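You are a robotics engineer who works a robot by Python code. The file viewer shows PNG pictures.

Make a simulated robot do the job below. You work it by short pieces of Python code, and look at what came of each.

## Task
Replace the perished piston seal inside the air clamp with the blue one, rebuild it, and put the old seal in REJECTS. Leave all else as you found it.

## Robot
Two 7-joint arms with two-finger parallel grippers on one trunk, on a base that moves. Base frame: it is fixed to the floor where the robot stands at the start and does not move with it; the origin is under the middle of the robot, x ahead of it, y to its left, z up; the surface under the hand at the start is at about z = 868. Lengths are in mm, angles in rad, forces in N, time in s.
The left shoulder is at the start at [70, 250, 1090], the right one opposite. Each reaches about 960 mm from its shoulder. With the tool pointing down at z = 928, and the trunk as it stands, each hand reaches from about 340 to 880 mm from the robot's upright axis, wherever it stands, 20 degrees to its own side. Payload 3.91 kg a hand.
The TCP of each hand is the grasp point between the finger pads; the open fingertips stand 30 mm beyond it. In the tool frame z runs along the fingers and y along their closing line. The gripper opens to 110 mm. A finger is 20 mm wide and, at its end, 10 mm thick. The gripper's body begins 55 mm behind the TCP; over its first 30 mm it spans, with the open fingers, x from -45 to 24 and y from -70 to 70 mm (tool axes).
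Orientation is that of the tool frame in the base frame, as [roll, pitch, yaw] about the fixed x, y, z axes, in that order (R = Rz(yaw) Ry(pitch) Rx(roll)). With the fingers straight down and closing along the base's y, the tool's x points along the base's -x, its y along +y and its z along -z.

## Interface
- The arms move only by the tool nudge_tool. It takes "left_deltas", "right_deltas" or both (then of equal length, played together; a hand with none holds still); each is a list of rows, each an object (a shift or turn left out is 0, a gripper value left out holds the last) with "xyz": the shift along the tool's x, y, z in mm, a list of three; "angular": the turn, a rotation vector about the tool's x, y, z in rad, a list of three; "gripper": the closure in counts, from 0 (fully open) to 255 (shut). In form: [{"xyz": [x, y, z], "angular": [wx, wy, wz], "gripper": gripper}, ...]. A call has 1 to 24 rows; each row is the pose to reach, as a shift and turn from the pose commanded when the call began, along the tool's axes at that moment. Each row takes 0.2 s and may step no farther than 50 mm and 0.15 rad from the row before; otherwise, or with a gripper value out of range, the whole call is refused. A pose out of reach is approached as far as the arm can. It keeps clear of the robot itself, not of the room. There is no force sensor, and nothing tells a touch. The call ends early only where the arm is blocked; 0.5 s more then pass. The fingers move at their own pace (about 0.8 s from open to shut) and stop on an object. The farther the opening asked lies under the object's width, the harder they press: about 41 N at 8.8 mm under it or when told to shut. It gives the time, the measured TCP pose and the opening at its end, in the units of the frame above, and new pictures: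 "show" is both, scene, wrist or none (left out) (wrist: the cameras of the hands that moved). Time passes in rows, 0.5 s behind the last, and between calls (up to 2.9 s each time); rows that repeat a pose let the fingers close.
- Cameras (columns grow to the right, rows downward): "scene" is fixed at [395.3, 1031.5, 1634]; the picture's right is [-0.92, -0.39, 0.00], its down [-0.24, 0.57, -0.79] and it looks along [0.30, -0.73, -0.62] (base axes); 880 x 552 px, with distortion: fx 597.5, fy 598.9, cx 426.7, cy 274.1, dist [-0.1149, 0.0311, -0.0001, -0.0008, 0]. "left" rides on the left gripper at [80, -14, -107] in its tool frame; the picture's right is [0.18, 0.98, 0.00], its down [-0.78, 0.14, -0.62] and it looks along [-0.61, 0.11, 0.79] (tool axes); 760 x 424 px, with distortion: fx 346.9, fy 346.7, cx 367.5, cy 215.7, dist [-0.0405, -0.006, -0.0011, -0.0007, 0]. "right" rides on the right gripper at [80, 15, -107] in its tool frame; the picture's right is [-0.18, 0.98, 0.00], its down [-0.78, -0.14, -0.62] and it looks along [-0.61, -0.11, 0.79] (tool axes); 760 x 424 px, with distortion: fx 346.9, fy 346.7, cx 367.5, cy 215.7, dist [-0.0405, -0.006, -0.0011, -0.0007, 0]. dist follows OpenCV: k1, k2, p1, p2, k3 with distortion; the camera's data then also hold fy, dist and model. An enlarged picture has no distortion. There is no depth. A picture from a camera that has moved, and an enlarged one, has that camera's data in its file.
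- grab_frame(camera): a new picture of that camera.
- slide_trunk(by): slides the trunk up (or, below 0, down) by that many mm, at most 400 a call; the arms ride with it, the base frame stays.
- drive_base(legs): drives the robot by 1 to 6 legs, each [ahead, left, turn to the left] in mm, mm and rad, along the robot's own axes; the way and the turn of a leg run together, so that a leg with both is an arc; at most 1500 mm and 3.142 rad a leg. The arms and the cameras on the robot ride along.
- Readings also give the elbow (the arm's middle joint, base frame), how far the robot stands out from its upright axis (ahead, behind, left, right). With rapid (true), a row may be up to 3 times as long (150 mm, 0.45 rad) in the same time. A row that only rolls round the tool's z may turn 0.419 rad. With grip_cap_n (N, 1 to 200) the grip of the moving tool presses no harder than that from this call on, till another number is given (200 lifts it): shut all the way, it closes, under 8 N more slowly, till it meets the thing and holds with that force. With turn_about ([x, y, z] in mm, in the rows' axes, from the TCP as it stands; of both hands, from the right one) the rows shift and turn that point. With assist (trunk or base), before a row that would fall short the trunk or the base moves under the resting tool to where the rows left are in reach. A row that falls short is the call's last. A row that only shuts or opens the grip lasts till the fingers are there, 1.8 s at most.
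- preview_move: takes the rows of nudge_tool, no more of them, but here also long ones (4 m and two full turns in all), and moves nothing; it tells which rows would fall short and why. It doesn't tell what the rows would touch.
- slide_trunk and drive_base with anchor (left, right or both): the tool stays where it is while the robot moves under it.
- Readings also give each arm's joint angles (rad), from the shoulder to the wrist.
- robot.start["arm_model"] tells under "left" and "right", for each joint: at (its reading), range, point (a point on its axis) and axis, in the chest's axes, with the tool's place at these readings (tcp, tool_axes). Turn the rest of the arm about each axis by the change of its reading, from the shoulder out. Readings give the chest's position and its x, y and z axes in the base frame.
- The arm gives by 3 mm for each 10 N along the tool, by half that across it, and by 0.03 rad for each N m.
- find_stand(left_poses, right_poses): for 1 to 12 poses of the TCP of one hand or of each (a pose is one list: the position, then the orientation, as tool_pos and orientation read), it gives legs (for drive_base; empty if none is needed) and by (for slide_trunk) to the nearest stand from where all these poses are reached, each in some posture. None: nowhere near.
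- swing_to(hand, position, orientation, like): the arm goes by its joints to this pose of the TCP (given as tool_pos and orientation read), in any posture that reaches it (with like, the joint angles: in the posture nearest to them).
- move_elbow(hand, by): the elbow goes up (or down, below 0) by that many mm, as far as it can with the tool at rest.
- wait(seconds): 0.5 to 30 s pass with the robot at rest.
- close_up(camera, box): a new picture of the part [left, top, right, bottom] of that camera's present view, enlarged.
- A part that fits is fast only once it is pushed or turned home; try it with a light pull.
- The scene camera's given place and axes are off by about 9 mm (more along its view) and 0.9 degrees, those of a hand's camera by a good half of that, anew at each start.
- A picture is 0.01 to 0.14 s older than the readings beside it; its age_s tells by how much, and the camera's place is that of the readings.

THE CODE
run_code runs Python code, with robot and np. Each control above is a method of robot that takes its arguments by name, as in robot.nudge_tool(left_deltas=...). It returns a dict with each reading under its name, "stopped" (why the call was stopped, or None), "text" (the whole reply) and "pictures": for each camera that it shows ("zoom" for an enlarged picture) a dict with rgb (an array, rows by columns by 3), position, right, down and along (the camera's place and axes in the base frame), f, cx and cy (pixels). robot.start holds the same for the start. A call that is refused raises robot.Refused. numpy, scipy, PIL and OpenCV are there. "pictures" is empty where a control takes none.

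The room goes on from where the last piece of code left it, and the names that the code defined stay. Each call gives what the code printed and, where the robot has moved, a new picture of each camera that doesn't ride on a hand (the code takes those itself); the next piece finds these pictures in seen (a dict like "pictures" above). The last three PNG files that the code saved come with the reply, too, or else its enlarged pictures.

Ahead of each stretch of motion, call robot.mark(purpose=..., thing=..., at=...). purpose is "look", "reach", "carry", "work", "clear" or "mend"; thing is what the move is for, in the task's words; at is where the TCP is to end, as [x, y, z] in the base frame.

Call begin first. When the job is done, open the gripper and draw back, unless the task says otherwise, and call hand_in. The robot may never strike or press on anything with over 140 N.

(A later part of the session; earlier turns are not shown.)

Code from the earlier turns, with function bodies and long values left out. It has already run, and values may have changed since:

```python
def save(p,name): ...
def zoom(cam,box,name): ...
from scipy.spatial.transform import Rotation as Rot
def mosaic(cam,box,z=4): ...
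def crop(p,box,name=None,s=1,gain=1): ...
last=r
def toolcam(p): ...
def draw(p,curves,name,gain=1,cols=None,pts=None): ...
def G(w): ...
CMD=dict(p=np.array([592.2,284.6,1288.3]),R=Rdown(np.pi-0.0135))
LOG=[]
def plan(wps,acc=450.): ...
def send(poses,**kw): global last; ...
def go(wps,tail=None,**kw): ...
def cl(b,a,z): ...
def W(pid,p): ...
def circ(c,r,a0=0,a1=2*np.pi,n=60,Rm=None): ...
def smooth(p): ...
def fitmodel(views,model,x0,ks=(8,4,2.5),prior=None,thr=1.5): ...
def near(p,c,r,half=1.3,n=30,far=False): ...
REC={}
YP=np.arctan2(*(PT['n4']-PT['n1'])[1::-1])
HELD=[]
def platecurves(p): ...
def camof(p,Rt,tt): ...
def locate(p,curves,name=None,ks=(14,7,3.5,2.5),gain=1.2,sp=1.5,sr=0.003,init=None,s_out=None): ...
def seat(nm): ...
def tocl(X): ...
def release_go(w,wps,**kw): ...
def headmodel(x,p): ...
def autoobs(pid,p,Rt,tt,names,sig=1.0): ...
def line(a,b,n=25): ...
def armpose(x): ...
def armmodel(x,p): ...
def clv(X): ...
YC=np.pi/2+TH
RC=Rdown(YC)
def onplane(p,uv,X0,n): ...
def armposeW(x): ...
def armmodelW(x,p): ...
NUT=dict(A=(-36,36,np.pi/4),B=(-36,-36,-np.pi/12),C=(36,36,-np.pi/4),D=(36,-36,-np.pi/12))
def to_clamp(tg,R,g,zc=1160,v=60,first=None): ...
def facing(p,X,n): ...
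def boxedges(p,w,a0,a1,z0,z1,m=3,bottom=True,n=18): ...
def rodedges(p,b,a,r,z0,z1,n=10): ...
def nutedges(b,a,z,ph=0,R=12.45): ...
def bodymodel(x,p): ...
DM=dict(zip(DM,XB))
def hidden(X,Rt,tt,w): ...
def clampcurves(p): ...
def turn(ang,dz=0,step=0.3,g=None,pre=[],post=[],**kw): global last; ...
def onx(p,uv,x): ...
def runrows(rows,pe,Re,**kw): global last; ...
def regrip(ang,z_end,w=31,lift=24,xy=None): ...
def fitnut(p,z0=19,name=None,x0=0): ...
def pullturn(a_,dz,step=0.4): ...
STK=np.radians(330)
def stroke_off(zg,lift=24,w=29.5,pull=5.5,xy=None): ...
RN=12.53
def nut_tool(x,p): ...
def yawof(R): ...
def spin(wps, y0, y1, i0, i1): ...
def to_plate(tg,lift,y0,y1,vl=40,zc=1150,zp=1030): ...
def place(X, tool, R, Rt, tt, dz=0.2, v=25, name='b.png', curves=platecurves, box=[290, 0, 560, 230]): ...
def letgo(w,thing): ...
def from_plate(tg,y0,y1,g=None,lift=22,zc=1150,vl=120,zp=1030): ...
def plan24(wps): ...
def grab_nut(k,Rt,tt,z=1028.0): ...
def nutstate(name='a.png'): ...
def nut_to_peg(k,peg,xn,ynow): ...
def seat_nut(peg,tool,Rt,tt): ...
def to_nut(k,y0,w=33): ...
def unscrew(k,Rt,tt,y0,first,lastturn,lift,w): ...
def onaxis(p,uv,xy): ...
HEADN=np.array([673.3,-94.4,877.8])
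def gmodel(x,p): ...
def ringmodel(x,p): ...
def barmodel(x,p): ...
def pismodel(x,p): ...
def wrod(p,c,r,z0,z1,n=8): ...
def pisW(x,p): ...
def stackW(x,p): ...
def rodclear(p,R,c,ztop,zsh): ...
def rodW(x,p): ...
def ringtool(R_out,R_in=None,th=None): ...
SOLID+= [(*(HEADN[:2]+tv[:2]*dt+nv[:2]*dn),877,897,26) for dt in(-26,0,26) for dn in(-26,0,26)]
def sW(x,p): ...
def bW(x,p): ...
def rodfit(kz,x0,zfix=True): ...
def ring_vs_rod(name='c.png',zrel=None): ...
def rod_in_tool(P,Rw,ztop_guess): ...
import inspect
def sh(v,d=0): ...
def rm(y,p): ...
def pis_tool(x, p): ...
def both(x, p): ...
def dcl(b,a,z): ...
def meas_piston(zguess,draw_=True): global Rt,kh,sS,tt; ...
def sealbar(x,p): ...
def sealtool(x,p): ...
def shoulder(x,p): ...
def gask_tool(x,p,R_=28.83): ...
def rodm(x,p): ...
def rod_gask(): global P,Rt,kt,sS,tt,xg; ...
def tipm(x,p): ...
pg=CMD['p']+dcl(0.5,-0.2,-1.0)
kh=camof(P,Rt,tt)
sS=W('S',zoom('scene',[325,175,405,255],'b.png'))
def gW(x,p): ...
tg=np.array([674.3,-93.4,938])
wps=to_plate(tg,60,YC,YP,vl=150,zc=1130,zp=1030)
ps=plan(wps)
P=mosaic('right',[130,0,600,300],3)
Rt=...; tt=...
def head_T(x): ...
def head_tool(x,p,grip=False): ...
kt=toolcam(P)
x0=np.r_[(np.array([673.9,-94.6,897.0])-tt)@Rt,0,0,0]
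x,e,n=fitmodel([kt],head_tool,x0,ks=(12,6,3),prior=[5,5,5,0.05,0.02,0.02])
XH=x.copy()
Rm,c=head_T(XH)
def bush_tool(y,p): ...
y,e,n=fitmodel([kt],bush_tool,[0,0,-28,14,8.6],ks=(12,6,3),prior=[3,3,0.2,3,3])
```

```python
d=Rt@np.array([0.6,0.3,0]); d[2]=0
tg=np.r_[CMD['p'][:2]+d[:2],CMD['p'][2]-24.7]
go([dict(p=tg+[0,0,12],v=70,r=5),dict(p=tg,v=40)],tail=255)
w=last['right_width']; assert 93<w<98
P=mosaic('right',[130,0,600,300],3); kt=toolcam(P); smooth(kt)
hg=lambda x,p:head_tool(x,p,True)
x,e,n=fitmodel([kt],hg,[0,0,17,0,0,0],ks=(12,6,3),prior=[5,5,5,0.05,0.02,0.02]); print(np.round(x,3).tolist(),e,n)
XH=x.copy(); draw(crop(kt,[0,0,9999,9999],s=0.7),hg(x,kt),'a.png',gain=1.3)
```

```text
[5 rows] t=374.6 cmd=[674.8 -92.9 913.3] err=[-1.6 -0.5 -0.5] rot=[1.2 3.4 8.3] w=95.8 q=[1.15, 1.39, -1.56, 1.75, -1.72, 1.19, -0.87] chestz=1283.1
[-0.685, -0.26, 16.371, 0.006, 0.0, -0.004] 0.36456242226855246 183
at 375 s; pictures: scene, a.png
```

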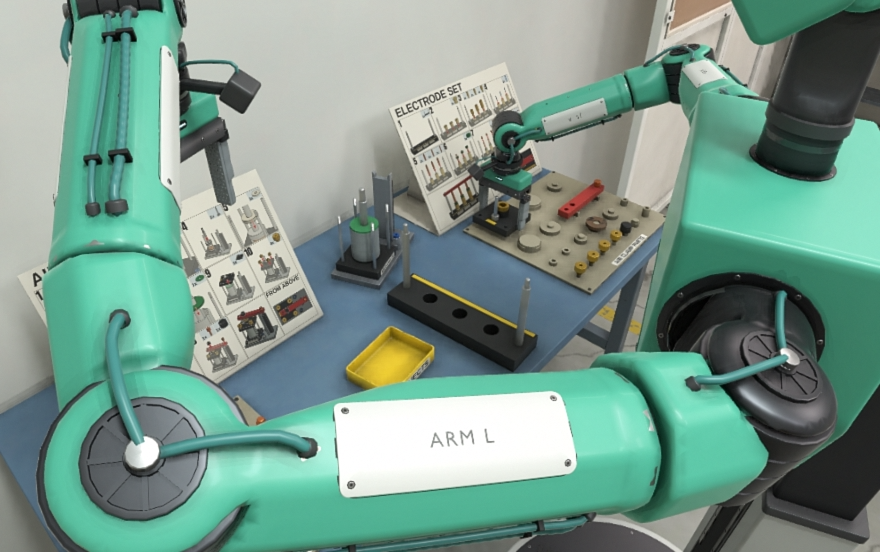

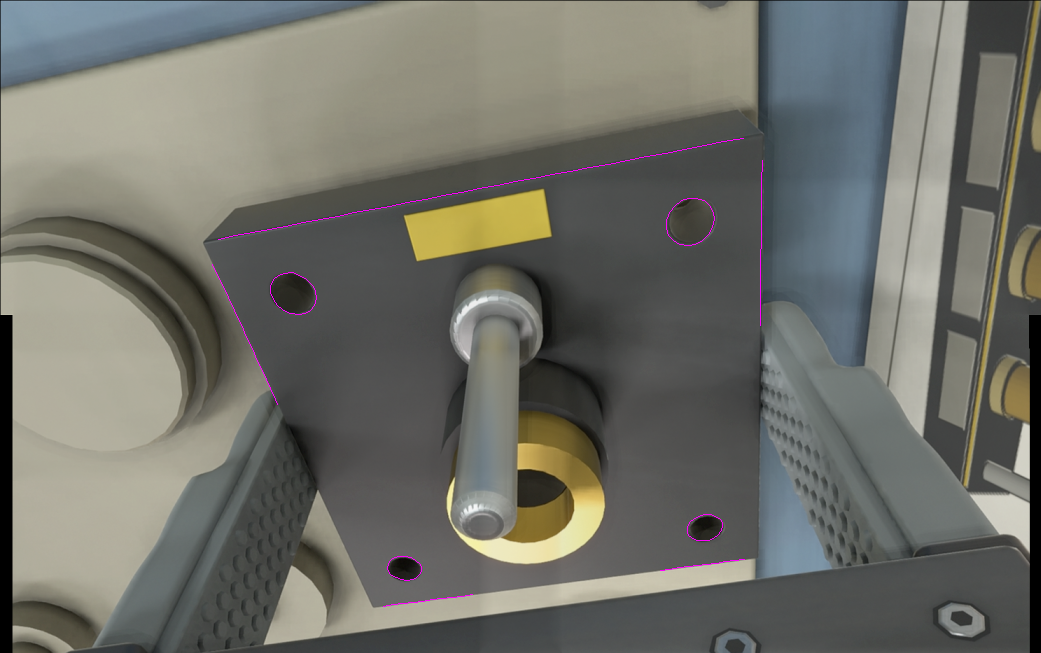

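```python
tg=cl(1.0,0.9,1095)
robot.mark(purpose='carry',thing='cylinder head',at=cl(0,0.6,1006).tolist())
wps=from_plate(tg,YP,YC,lift=14,zc=1150,vl=50,zp=1070)
ps=plan(wps); print([np.round(p).tolist() for p,R,g in ps])
go(wps)
SOLID[:]=[s for s in SOLID if not (s[4]==26)]
def head_state(name='a.png',box=[130,0,600,300],sbox=[320,160,410,250]):
    global P,kt,XH,Rt,tt,sS,kh
    P=mosaic('right',box,3); kt=toolcam(P); smooth(kt)
    XH,e,n=fitmodel([kt],hg,XH,ks=(6,3),prior=[5,5,5,0.05,0.02,0.02]); print('head in hand',np.round(XH,3).tolist(),round(e,2),n)
    HELD[:]=[('box',(XH[0]-48,-48,XH[2]),(XH[0]+48,48,XH[2]+18))]
    Rt,tt=locate(P,clampcurves,name)
    Rm,c=head_T(XH); cb=tocl(tt+Rt@(c+Rm[:,2]*17.8)); Rh=Rt@Rm
    print('head bottom centre',np.round(cb,2).tolist(),'rot vs clamp (mrad)',np.round(Rot.from_matrix(Rh@RC.T).as_rotvec()*1e3,1).tolist())
    sS=W('S',zoom('scene',sbox,'b.png')); sS['cam']='scene'; smooth(sS); kh=camof(P,Rt,tt); kh['cam']='right'; smooth(kh)
    return cb,Rot.from_matrix(Rh@RC.T).as_rotvec()
cb,rv=head_state()
```

```text
[[675.0, -93.0, 920.0], [675.0, -93.0, 931.0], [675.0, -93.0, 955.0], [675.0, -93.0, 996.0], [678.0, -89.0, 1042.0], [698.0, -66.0, 1076.0], [727.0, -32.0, 1090.0], [756.0, 2.0, 1102.0], [785.0, 37.0, 1113.0], [814.0, 71.0, 1124.0], [843.0, 105.0, 1136.0], [873.0, 140.0, 1147.0], [892.0, 163.0, 1135.0], [892.0, 163.0, 1115.0], [892.0, 163.0, 1103.0], [892.0, 163.0, 1095.0]]
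[16 rows] t=378.4 cmd=[ 892.1  162.7 1095. ] err=[-2.   0.1 -0.2] rot=[3.  0.7 5.6] w=95.8 q=[1.5, 0.68, -1.44, 1.38, -1.65, 1.64, -0.95] chestz=1283.9
head in hand [-0.606, -0.158, 16.255, 0.007, 0.001, -0.001] 0.2 180
locate: n 110 of 130 med 0.27 vs reading [2.3 0.8 0.4] [ 0.6 -1.1 -1. ] | vs cmd [0.48, 1.19, 0.16] [ 4.2 -1.8  2.3]
head bottom centre [1.43, 1.58, 1061.1] rot vs clamp (mrad) [3.3, -0.6, -4.4]
at 378 s; pictures: scene, a.png, b.png
```

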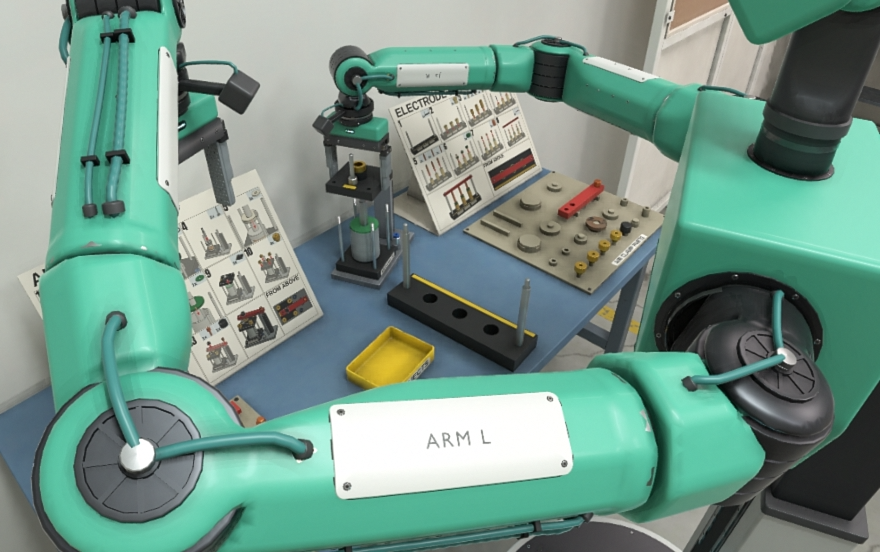

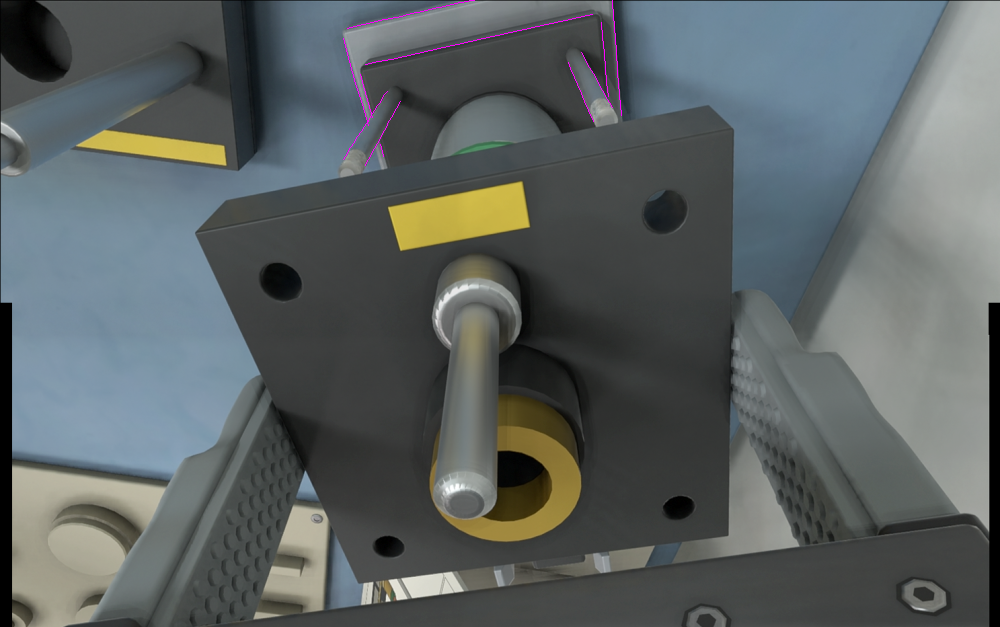

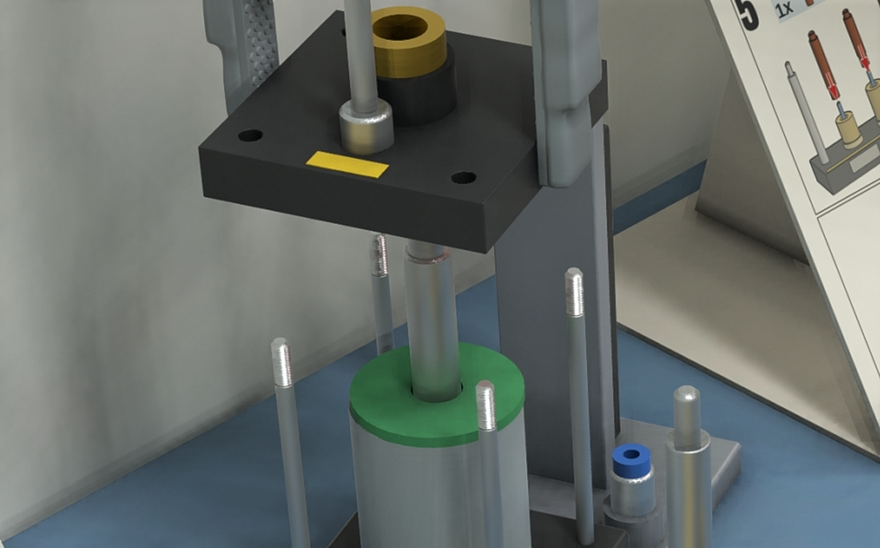

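```python
def head_scene(x,p):
    # bottom centre b,a,z, yaw, and a common shift of the fixed tie rods (b)
    T=lambda X:np.array([cl(*v) for v in (np.array(X)@Rot.from_rotvec([0,0,x[3]]).as_matrix().T+x[:3])]); h=48.05
    C=[T(line((-45,h,0),(45,h,0),24)),T(line((-45,h,17.8),(45,h,17.8),24)),T(line((-h,45,0),(-h,14,0),10)),T(line((h,h,2),(h,h,16),8)),T(line((-h,h,2),(-h,h,16),8)),T(line((h,44,17.8),(h,14,17.8),10))]
    C+=[T(circ((u,36,17.8),4.1,n=16)) for u in(-36,36)]
    return C
def scene_check(cb):
    y,e,n=fitmodel([sS],head_scene,np.r_[cb,0],ks=(6,3),prior=[3,3,0.1,0.02])
    tm=lambda x,p:sum([rodedges(p,NUT[k][0]+x[0],NUT[k][1]+x[1],3,915,965,12) for k in 'ABC'],[])+[near(p,cl(x[0],x[1],892.2),29,1.0)]
    print('scene: head',np.round(y,3).tolist(),round(e,2),n); return y
scene_check(cb)
Rn=Rot.from_rotvec(-rv*[1,0,1]).as_matrix()@CMD['R']
p0=CMD['p'].copy(); dd=(-0.55-cb[0],-0.1-cb[1]+0.5)
go([dict(p=p0+dcl(*dd,-4.5),R=Rn,v=25),dict(p=p0+dcl(*dd,-31),v=55)])
cb,rv=head_state(); scene_check(cb)
```

```text
scene: head [2.325, 0.177, 1061.101, -0.005] 0.36 114
[4 rows] t=379.7 cmd=[ 890.2  161.4 1064. ] err=[-2.1  0.1 -0.3] rot=[6.2 0.8 1.1] w=95.8 q=[1.45, 0.69, -1.45, 1.39, -1.67, 1.6, -0.95] chestz=1283.9
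head in hand [-0.616, -0.159, 16.267, 0.007, 0.001, -0.001] 0.19 180
locate: n 97 of 114 med 0.26 vs reading [1.4 0.6 0.7] [ 0.6 -1.2 -1.5] | vs cmd [-0.03, 0.32, 0.37] [ 7.8 -2.4 -1.7]
head bottom centre [-1.09, -0.44, 1030.3] rot vs clamp (mrad) [3.4, -1.1, -4.0]
scene: head [-0.513, -1.553, 1030.304, -0.005] 0.37 114
at 380 s; pictures: scene, a.png, b.png
```

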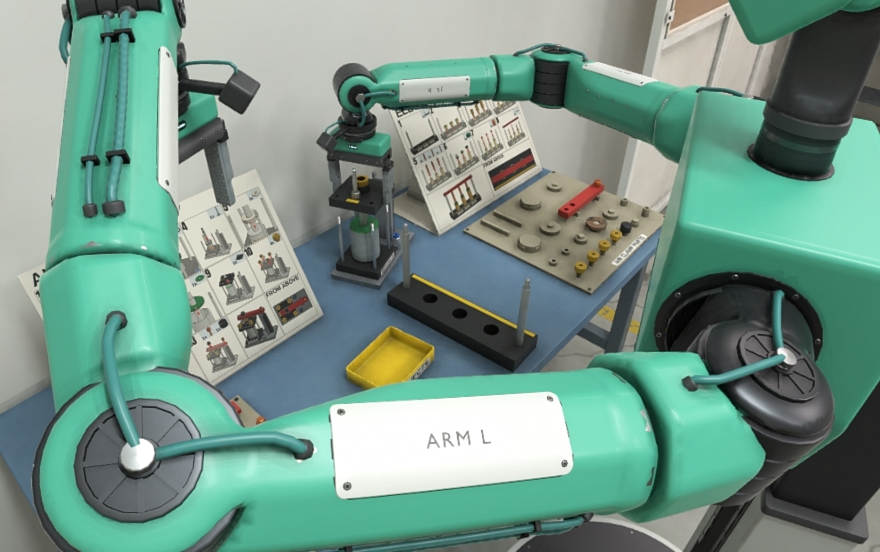

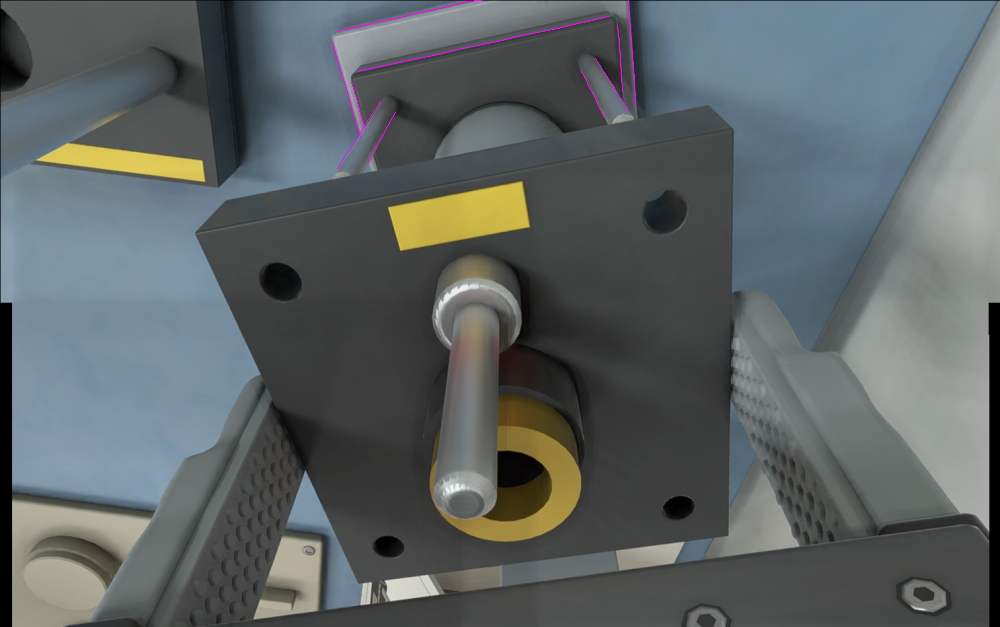

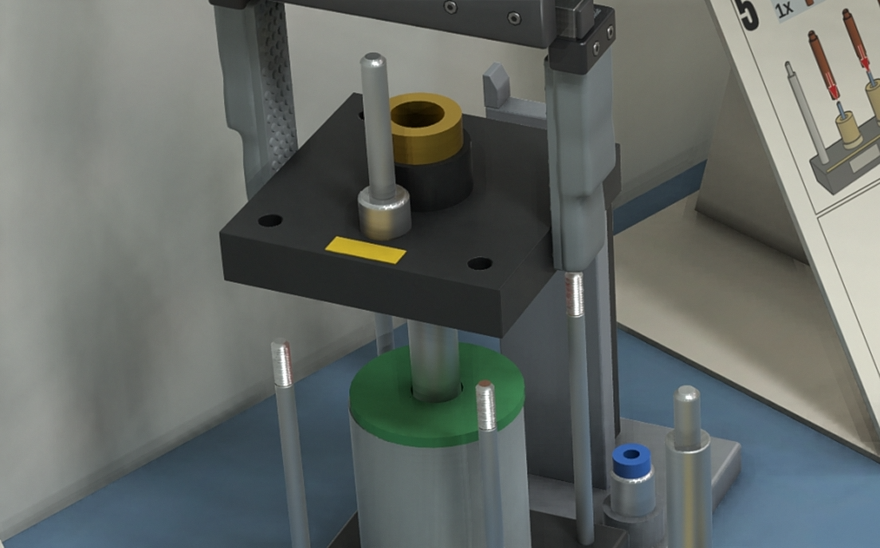

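```python
p0=CMD['p'].copy()
go([dict(p=p0+dcl(0.4,0.1,-2),v=15),dict(p=p0+dcl(0.4,0.1,-8),v=20),dict(p=p0+dcl(0.5,0.1,-22),v=40)])
cb,rv=head_state(); scene_check(cb)
```

```text
[5 rows] t=381.6 cmd=[ 890.7  161.5 1042. ] err=[-3.4 -0.3  0.8] rot=[-2.6 -1.9  0.1] w=95.8 q=[1.43, 0.69, -1.46, 1.39, -1.69, 1.57, -0.95] chestz=1283.9
head in hand [-0.616, -0.15, 16.268, 0.007, 0.002, -0.001] 0.26 180
locate: n 88 of 103 med 0.3 vs reading [1.3 1.2 0.4] [ 1.  -0.6 -1.2] | vs cmd [-1.61, 0.6, 1.55] [-0.  -4.4 -2.1]
head bottom centre [-2.11, -0.25, 1009.49] rot vs clamp (mrad) [-4.3, -2.3, -4.7]
scene: head [-1.7, -0.212, 1009.481, -0.006] 0.5 114
at 382 s; pictures: scene, a.png, b.png
```

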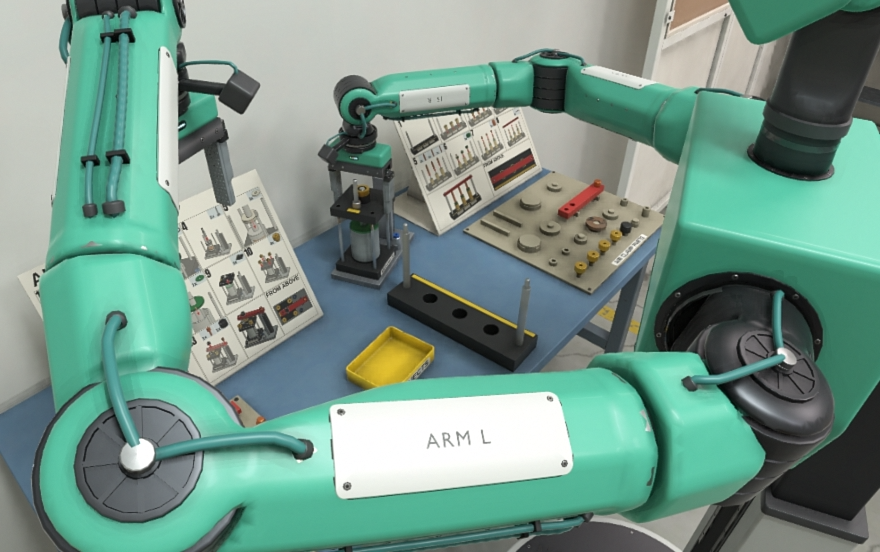

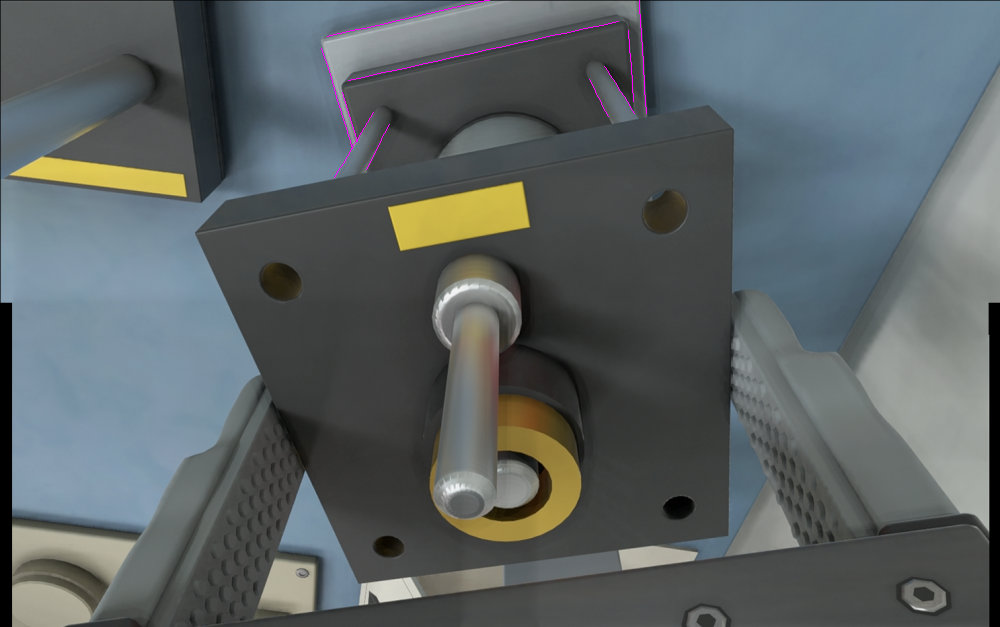

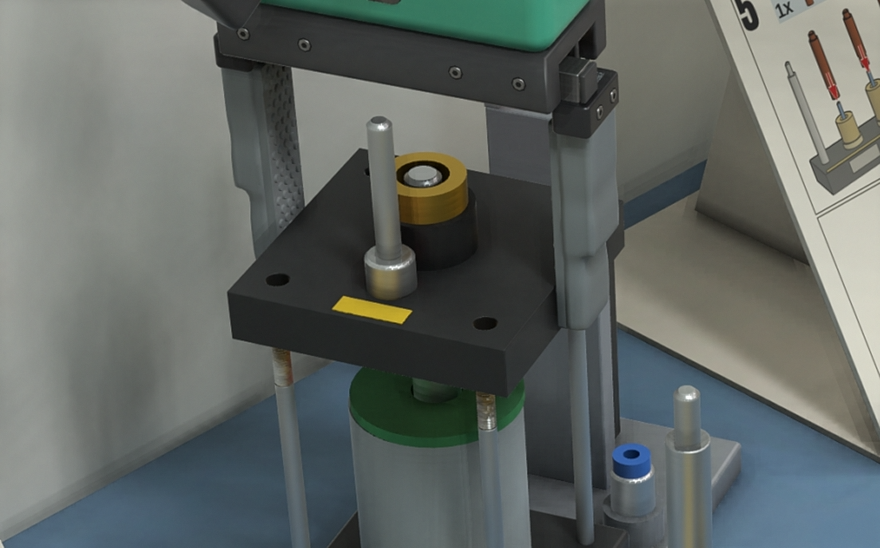

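```python
p0=CMD['p'].copy()
send([(p0+dcl(1.3,0,-1.5),CMD['R'],None),(p0+dcl(1.5,0,-2.8),CMD['R'],None)])
cb,rv=head_state(); scene_check(cb)
def bush_rod():
    Pz=mosaic('right',[330,170,440,275],6); k=camof(Pz,Rt,tt); k['cam']='right'; smooth(k)
    zt=cb[2]+17.8+28
    def m(y,p):
        if p['cam']=='scene': return [circ(cl(y[0],y[1],y[4]),13.9,-1.5,2.2,30),circ(cl(y[0],y[1],y[4]),8.55,n=30)]
        c=cl(y[0],y[1],y[4]); return [circ(c,13.9,-2.6,1.3,40),circ(c,8.55,-2.0,0.9,30)]
    y,e,n=fitmodel([k],m,[cb[0]+0.5,cb[1]+1,0,0,zt],ks=(10,5,3),prior=[2,2,2,2,0.05]); print('bush',np.round(y,2).tolist(),round(e,2),n)
    draw(k,m(y,k)+[circ(cl(-0.6,-0.2,1053.5),4.8),circ(cl(-0.6,-0.2,1052.3),6)],'c.png',gain=1.2)
bush_rod()
```

```text
[2 rows] t=382.2 cmd=[ 892.2  161.6 1039.2] err=[-2.5 -1.2  0.8] rot=[-2.7 -0.7  0.1] w=95.8 q=[1.42, 0.69, -1.46, 1.38, -1.7, 1.56, -0.95] chestz=1283.9
head in hand [-0.618, -0.149, 16.267, 0.007, 0.002, -0.001] 0.27 180
locate: n 84 of 100 med 0.34 vs reading [ 0.7  1.  -0.2] [ 1.9 -0.6 -1.4] | vs cmd [-1.81, 0.38, 1.17] [-0.2 -3.1 -2. ]
head bottom centre [-0.86, -0.47, 1006.31] rot vs clamp (mrad) [-4.6, -0.8, -4.5]
scene: head [-0.95, -0.15, 1006.303, -0.007] 0.47 113
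bush [-0.29, 0.95, 0.0, 0.0, 1051.76] 0.25 75
at 382 s; pictures: scene, a.png, b.png, c.png
```

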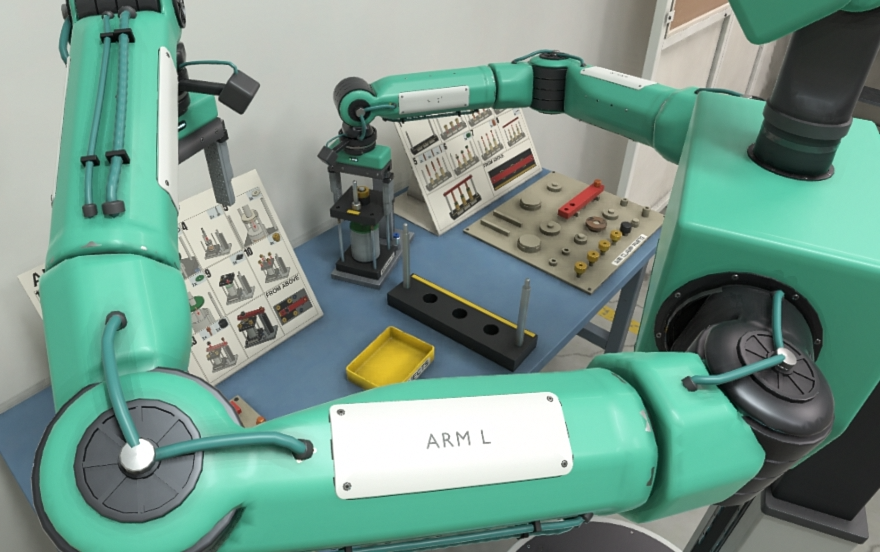

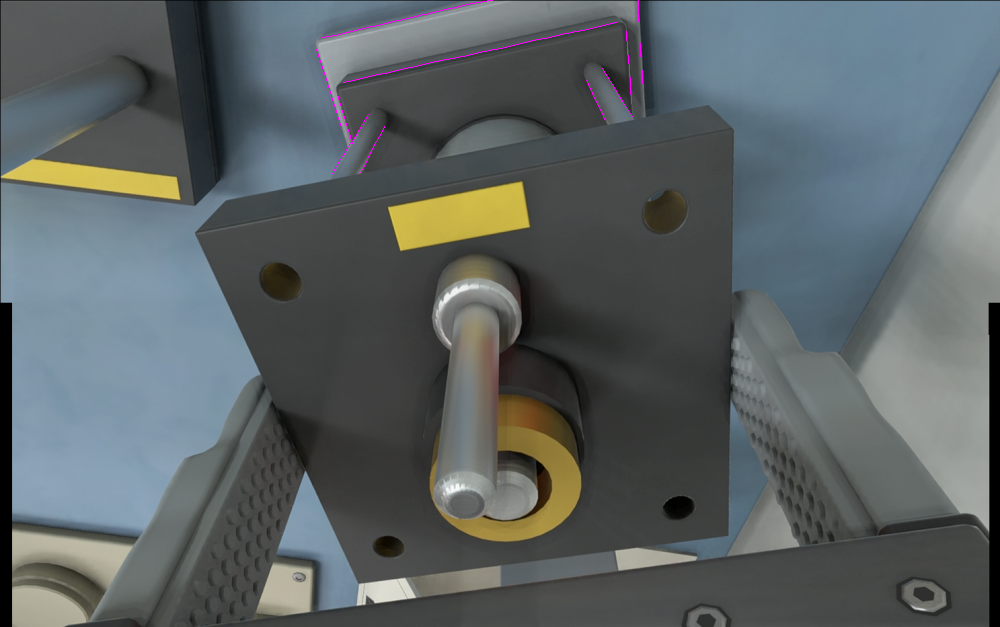

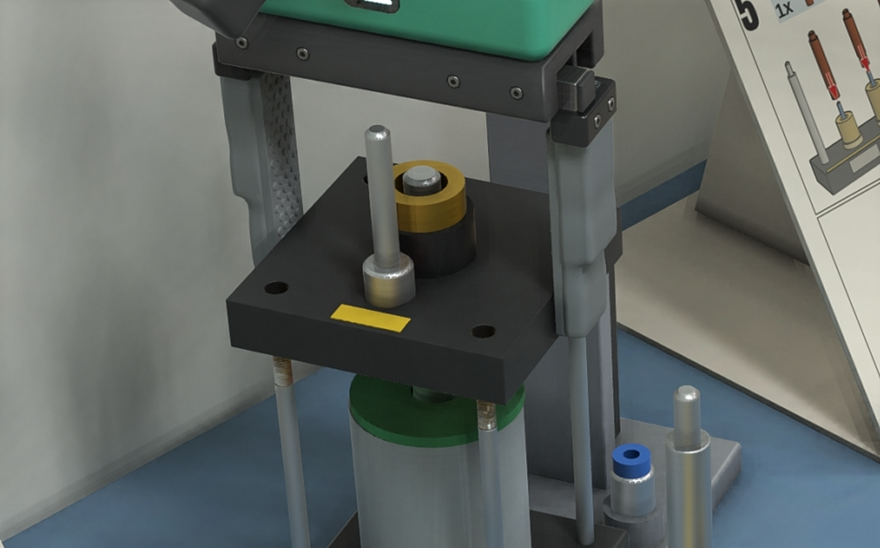

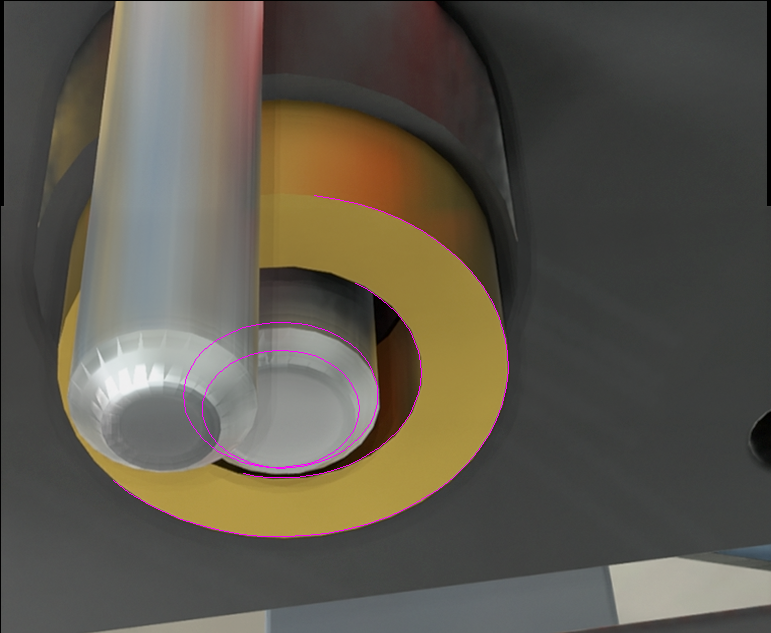

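```python
p0=CMD['p'].copy()
go([dict(p=p0+dcl(0.45,0,-1),v=12),dict(p=p0+dcl(0.45,0,-5),v=15),dict(p=p0+dcl(0.45,0,-10),v=25)])
cb,rv=head_state(); scene_check(cb); bush_rod()
```

```text
[4 rows] t=383.5 cmd=[ 892.7  161.6 1029.2] err=[-2.1  0.1 -0.1] rot=[-2.7 -0.7  0.1] w=95.8 q=[1.41, 0.68, -1.47, 1.37, -1.7, 1.55, -0.96] chestz=1283.9
head in hand [-0.627, -0.153, 16.271, 0.007, 0.003, -0.001] 0.18 179
locate: n 77 of 90 med 0.27 vs reading [0.8 0.2 0.4] [ 1.4  0.2 -0.8] | vs cmd [-1.03, 0.17, 0.58] [-0.1 -2.9 -2. ]
head bottom centre [0.34, -0.72, 995.71] rot vs clamp (mrad) [-4.7, -0.3, -4.5]
scene: head [0.602, -0.844, 995.712, -0.006] 0.47 114
bush [0.92, 0.63, 0.0, 0.0, 1041.07] 0.27 62
at 383 s; pictures: scene, a.png, b.png, c.png
```

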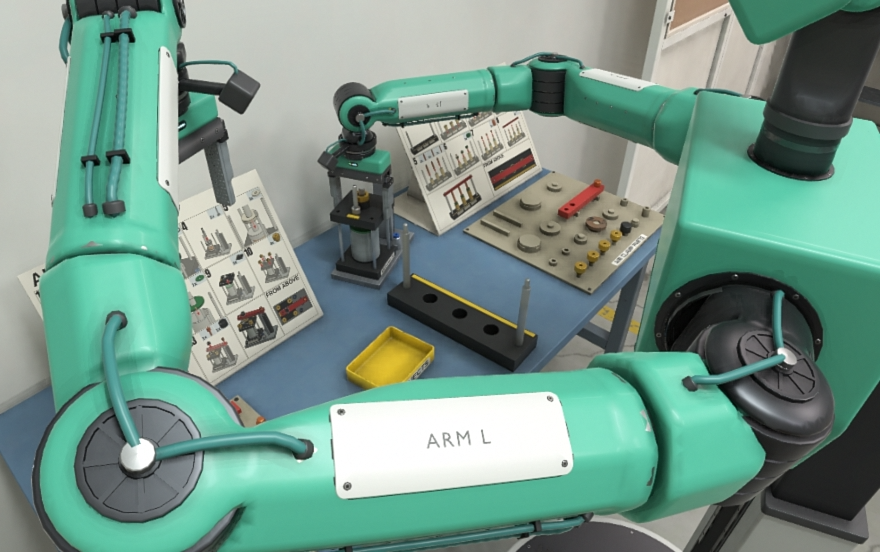

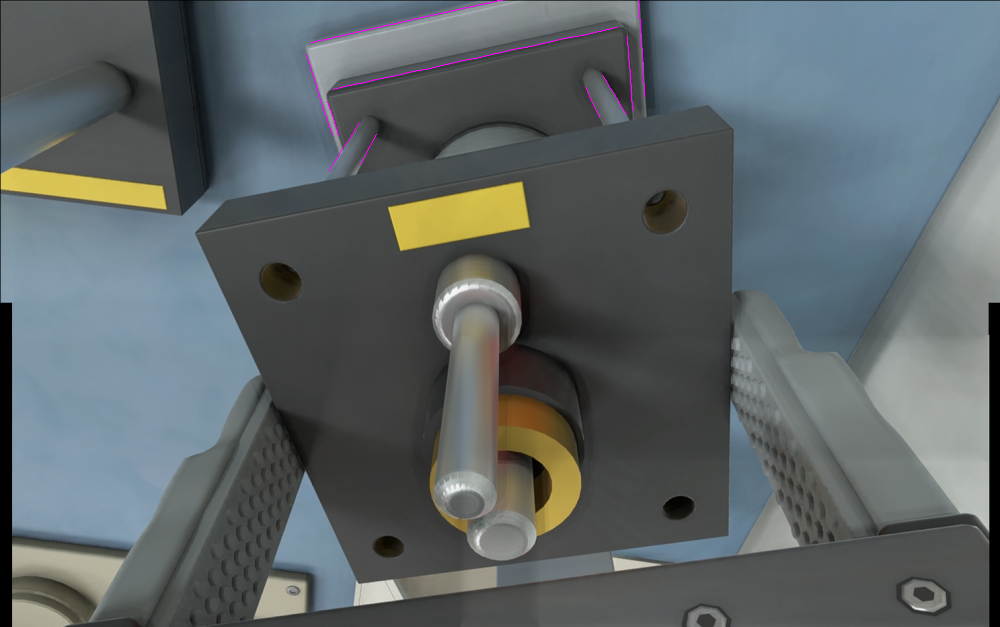

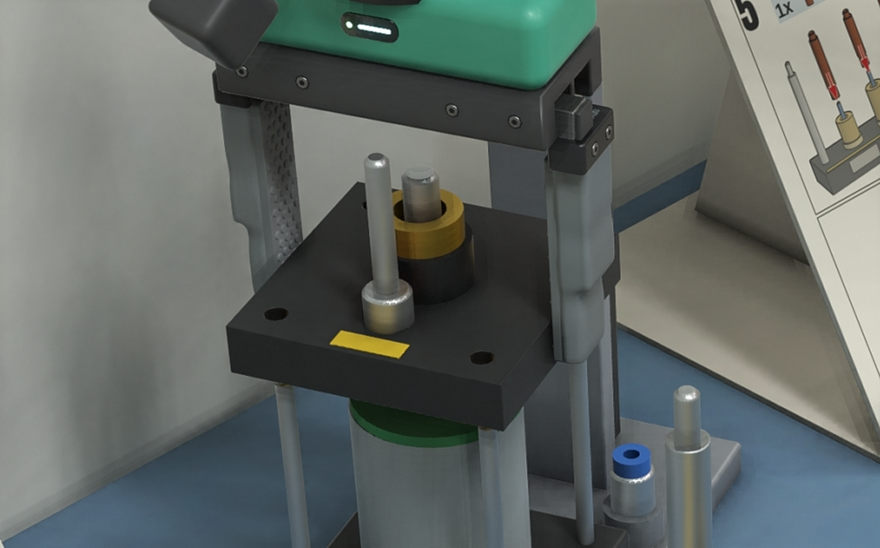

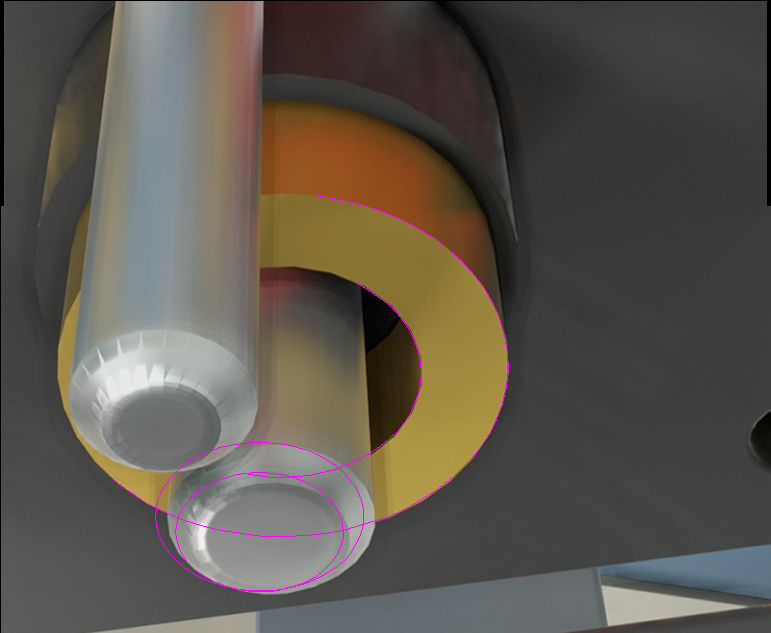

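```python
p0=CMD['p'].copy()
go([dict(p=p0+dcl(-0.8,-0.2,-1.5),v=12),dict(p=p0+dcl(-0.8,-0.2,-6),v=15),dict(p=p0+dcl(-0.6,0,-12),v=25)])
cb,rv=head_state(); scene_check(cb); bush_rod()
```

```text
[4 rows] t=384.5 cmd=[ 892.1  161.6 1017.2] err=[-2.8  1.4  0. ] rot=[-2.7 -0.7  0.1] w=95.8 q=[1.4, 0.68, -1.47, 1.36, -1.71, 1.53, -0.96] chestz=1283.9
head in hand [-0.627, -0.146, 16.275, 0.007, 0.003, -0.001] 0.23 177
locate: n 72 of 82 med 0.4 vs reading [1.1 0.2 0.5] [ 1.4  0.  -1. ] | vs cmd [-0.95, 0.74, 0.65] [-0.3 -3.4 -2.1]
head bottom centre [-0.12, -0.17, 983.77] rot vs clamp (mrad) [-5.1, -0.7, -4.4]
scene: head [0.85, -1.475, 983.773, -0.005] 0.44 108
bush [0.05, 1.16, 0.0, 0.0, 1029.14] 0.25 55
at 385 s; pictures: scene, a.png, b.png, c.png
```

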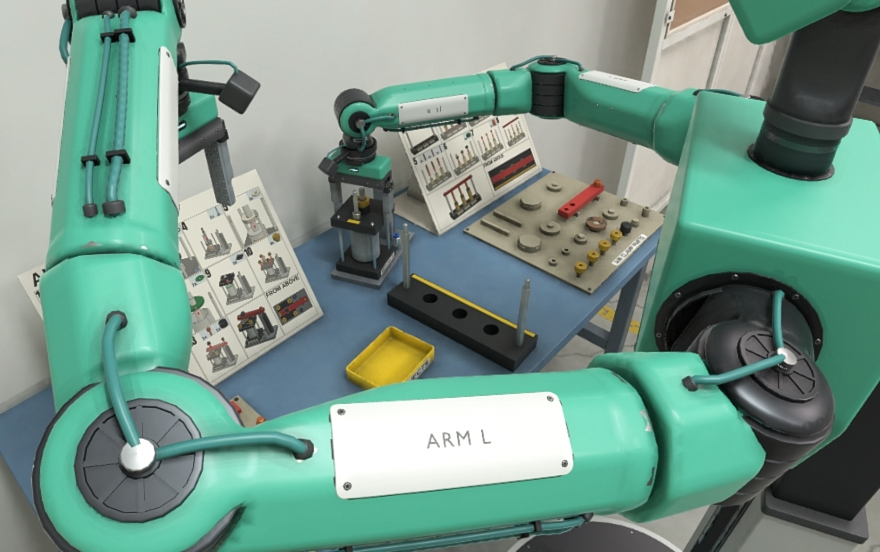

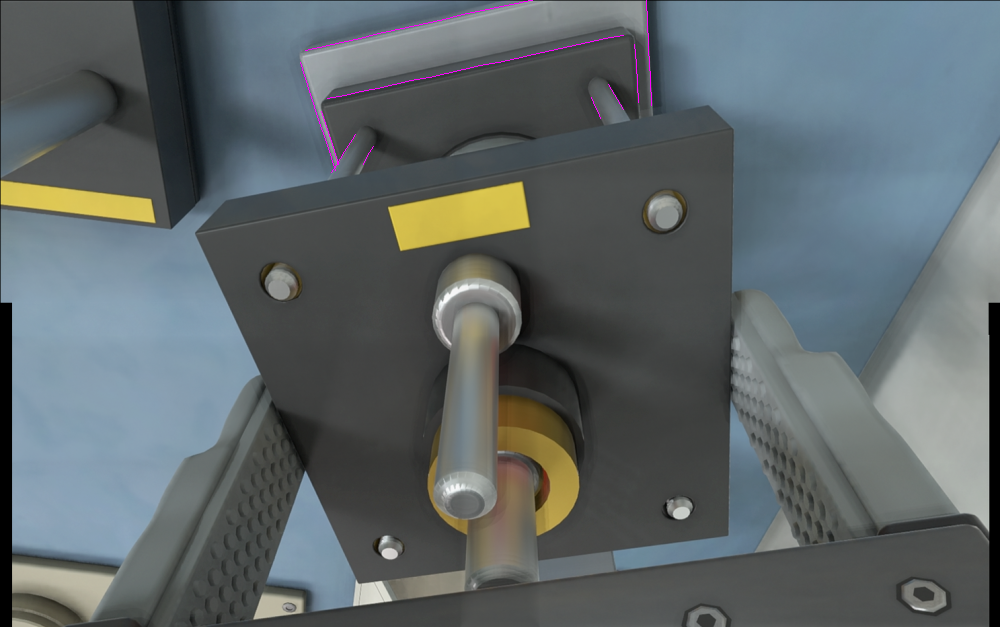

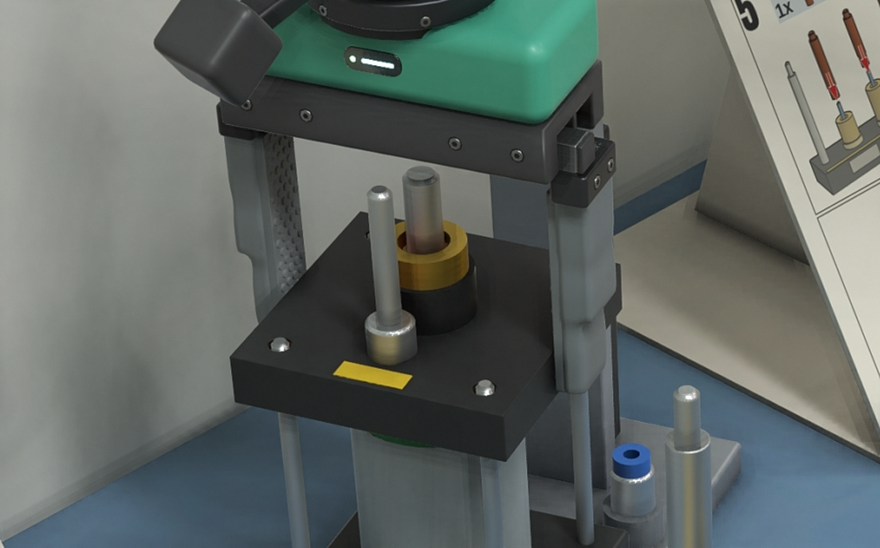

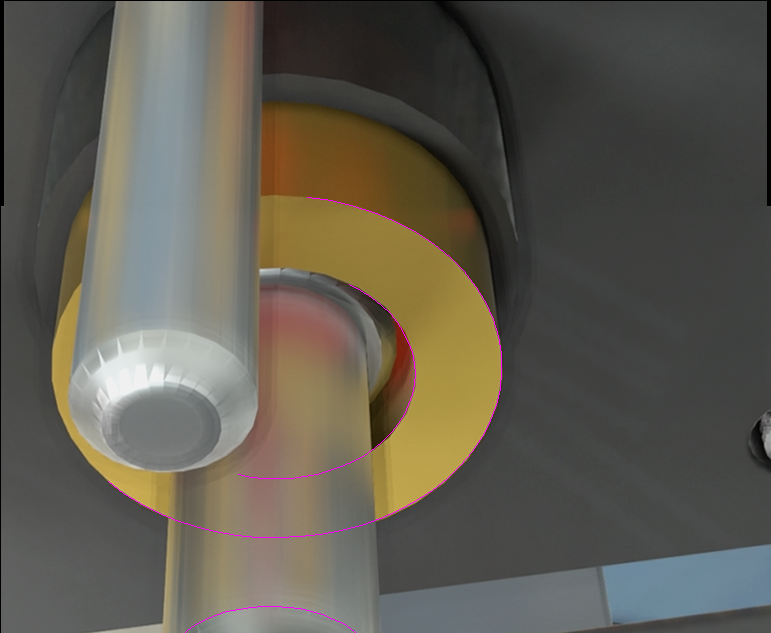

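```python
p0=CMD['p'].copy()
robot.mark(purpose='work',thing='cylinder head',at=(p0+[0,0,-14]).tolist())
go([dict(p=p0+dcl(0,0,-7),v=35),dict(p=p0+dcl(0.1,0.1,-14.5),v=18)])
cb,rv=head_state(); scene_check(cb)
print(NUT,STK)
```

```text
[4 rows] t=385.6 cmd=[ 892.2  161.7 1002.7] err=[-2.5 -0.3  2.3] rot=[-1.7 -0.7  0.1] w=95.8 q=[1.38, 0.68, -1.48, 1.35, -1.72, 1.51, -0.96] chestz=1283.7
head in hand [-0.616, -0.161, 16.234, 0.006, -0.0, -0.001] 0.18 169
locate: n 81 of 88 med 0.42 vs reading [1.5 0.7 0.6] [ 1.7 -0.6 -1.2] | vs cmd [-0.9, 0.52, 2.79] [ 1.8 -3.3 -1.9]
head bottom centre [0.05, -0.21, 971.45] rot vs clamp (mrad) [-2.6, -3.8, -3.1]
scene: head [0.316, -0.549, 971.453, -0.005] 0.32 103
{'A': (-36, 36, 0.7853981633974483), 'B': (-36, -36, -0.2617993877991494), 'C': (36, 36, -0.7853981633974483), 'D': (36, -36, -0.2617993877991494)} 5.759586531581287
at 386 s; pictures: scene, a.png, b.png
```

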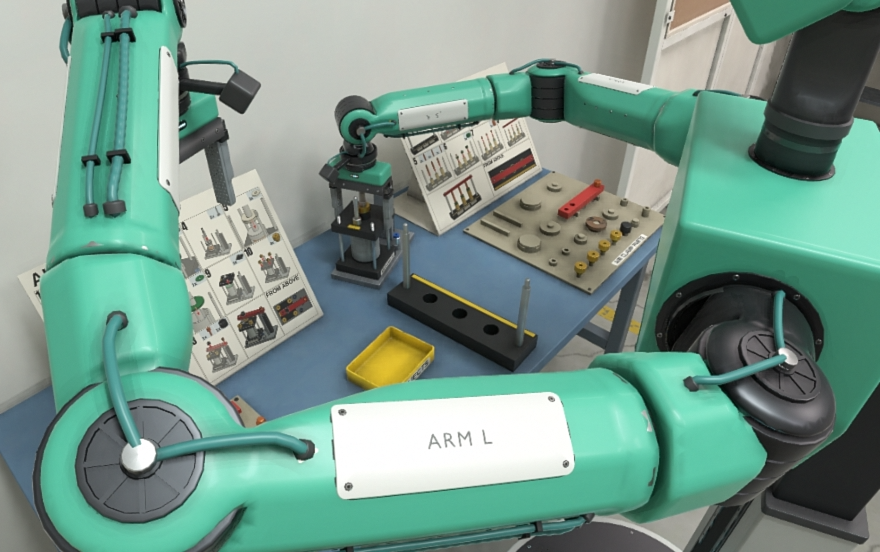

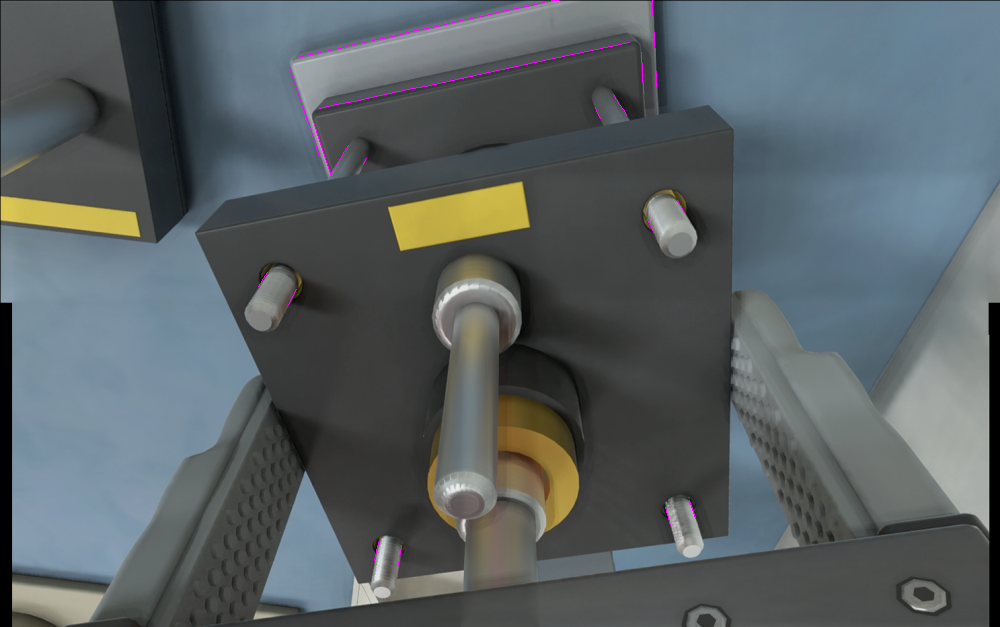

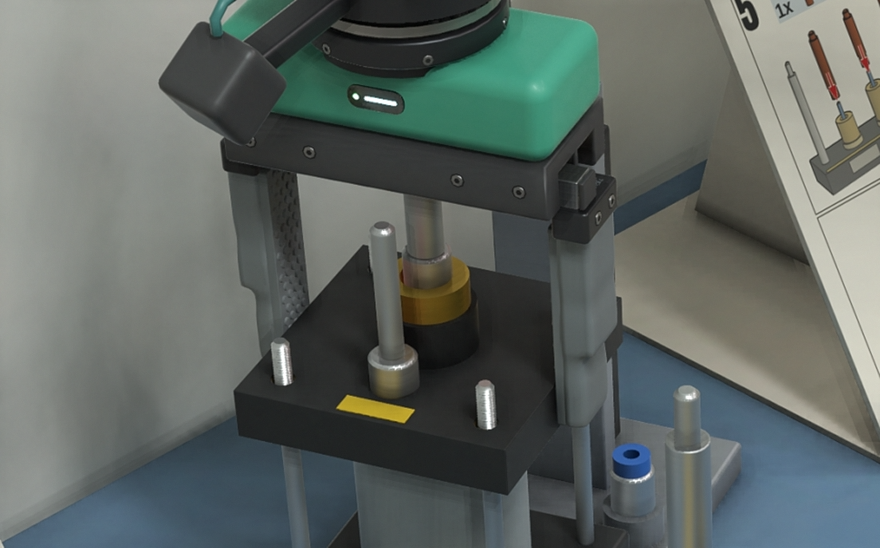

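```python
prev=None
for L in LOG:
    p=L['p']; X=tocl(p); tag=None
    for k,(b,a,_) in NUT.items():
        if np.hypot(X[0]-b,X[1]-a)<4: tag=k
    for k in('n1','n2','n3','n4'):
        if np.linalg.norm(p[:2]-seat(k)[:2])<5: tag=k
    if tag: print(tag,L['r']['time_s'],np.round(p,1),'yaw',round(yawof(L['R']),3),'q7',round(L['r']['right_joint angles'][6],2),'w',L['r']['right_width'])
print(RN, robot.start['arm_model']['right'] if False else '')
```

```text
A 48.4 [ 853.4  195.7 1070. ] yaw 2.406 q7 -1.6 w 35.5
A 50.1 [ 853.4  195.9 1028.3] yaw 2.406 q7 -1.6 w 23.2
A 50.7 [ 853.4  195.9 1032.3] yaw 2.406 q7 -1.59 w 23.2
A 58.1 [ 853.4  195.9 1032.2] yaw -0.987 q7 1.8 w 23.2
A 63.0 [ 854.4  196.2 1035. ] yaw -2.557 q7 -2.92 w 23.2
n1 106.9 [ 417.4 -122.5  946.3] yaw 1.235 q7 -1.09 w 23.2
n1 108.3 [ 418.4 -120.1  915.7] yaw 1.235 q7 -1.06 w 23.2
n1 109.5 [ 418.4 -120.1  915.7] yaw 1.235 q7 -1.05 w 34.3
B 114.9 [ 854.7  122.7 1132.3] yaw -2.024 q7 2.69 w 33.5
B 116.2 [ 857.  124. 1068.] yaw -2.27 q7 2.93 w 33.5
B 117.8 [ 858.   124.2 1026.8] yaw -2.27 q7 2.93 w 23.4
n2 162.0 [435.  -72.6 942.7] yaw 1.235 q7 -0.9 w 23.4
n2 163.4 [435.7 -72.6 914.8] yaw 1.235 q7 -0.85 w 23.4
n2 163.9 [435.7 -72.6 914.8] yaw 1.235 q7 -0.84 w 34.2
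D 169.3 [ 929.9  127.9 1067. ] yaw -1.26 q7 1.77 w 33.1
D 170.9 [ 929.2  127.4 1027.3] yaw -1.26 q7 1.77 w 23.1
n3 211.8 [452.2 -23.2 943.8] yaw 1.235 q7 -0.67 w 23.1
n3 213.0 [451.9 -24.1 915.5] yaw 1.235 q7 -0.62 w 23.1
n3 213.8 [451.9 -24.1 915.5] yaw 1.235 q7 -0.63 w 34.5
C 219.0 [ 926.3  199.8 1074.6] yaw -1.76 q7 2.4 w 30.7
C 219.7 [ 926.3  199.8 1067. ] yaw -1.76 q7 2.4 w 30.7
C 221.4 [ 926.7  198.  1028. ] yaw -1.76 q7 2.4 w 23.4
n4 264.5 [469.7  27.1 943.2] yaw 1.235 q7 -0.44 w 23.4
n4 265.8 [468.4  27.8 916.5] yaw 1.235 q7 -0.39 w 23.4
n4 266.4 [468.4  27.8 915.2] yaw 1.235 q7 -0.39 w 23.4
n4 266.9 [468.4  27.8 915.2] yaw 1.235 q7 -0.39 w 34.2
12.53
at 386 s; pictures: none, as the robot has not moved
```

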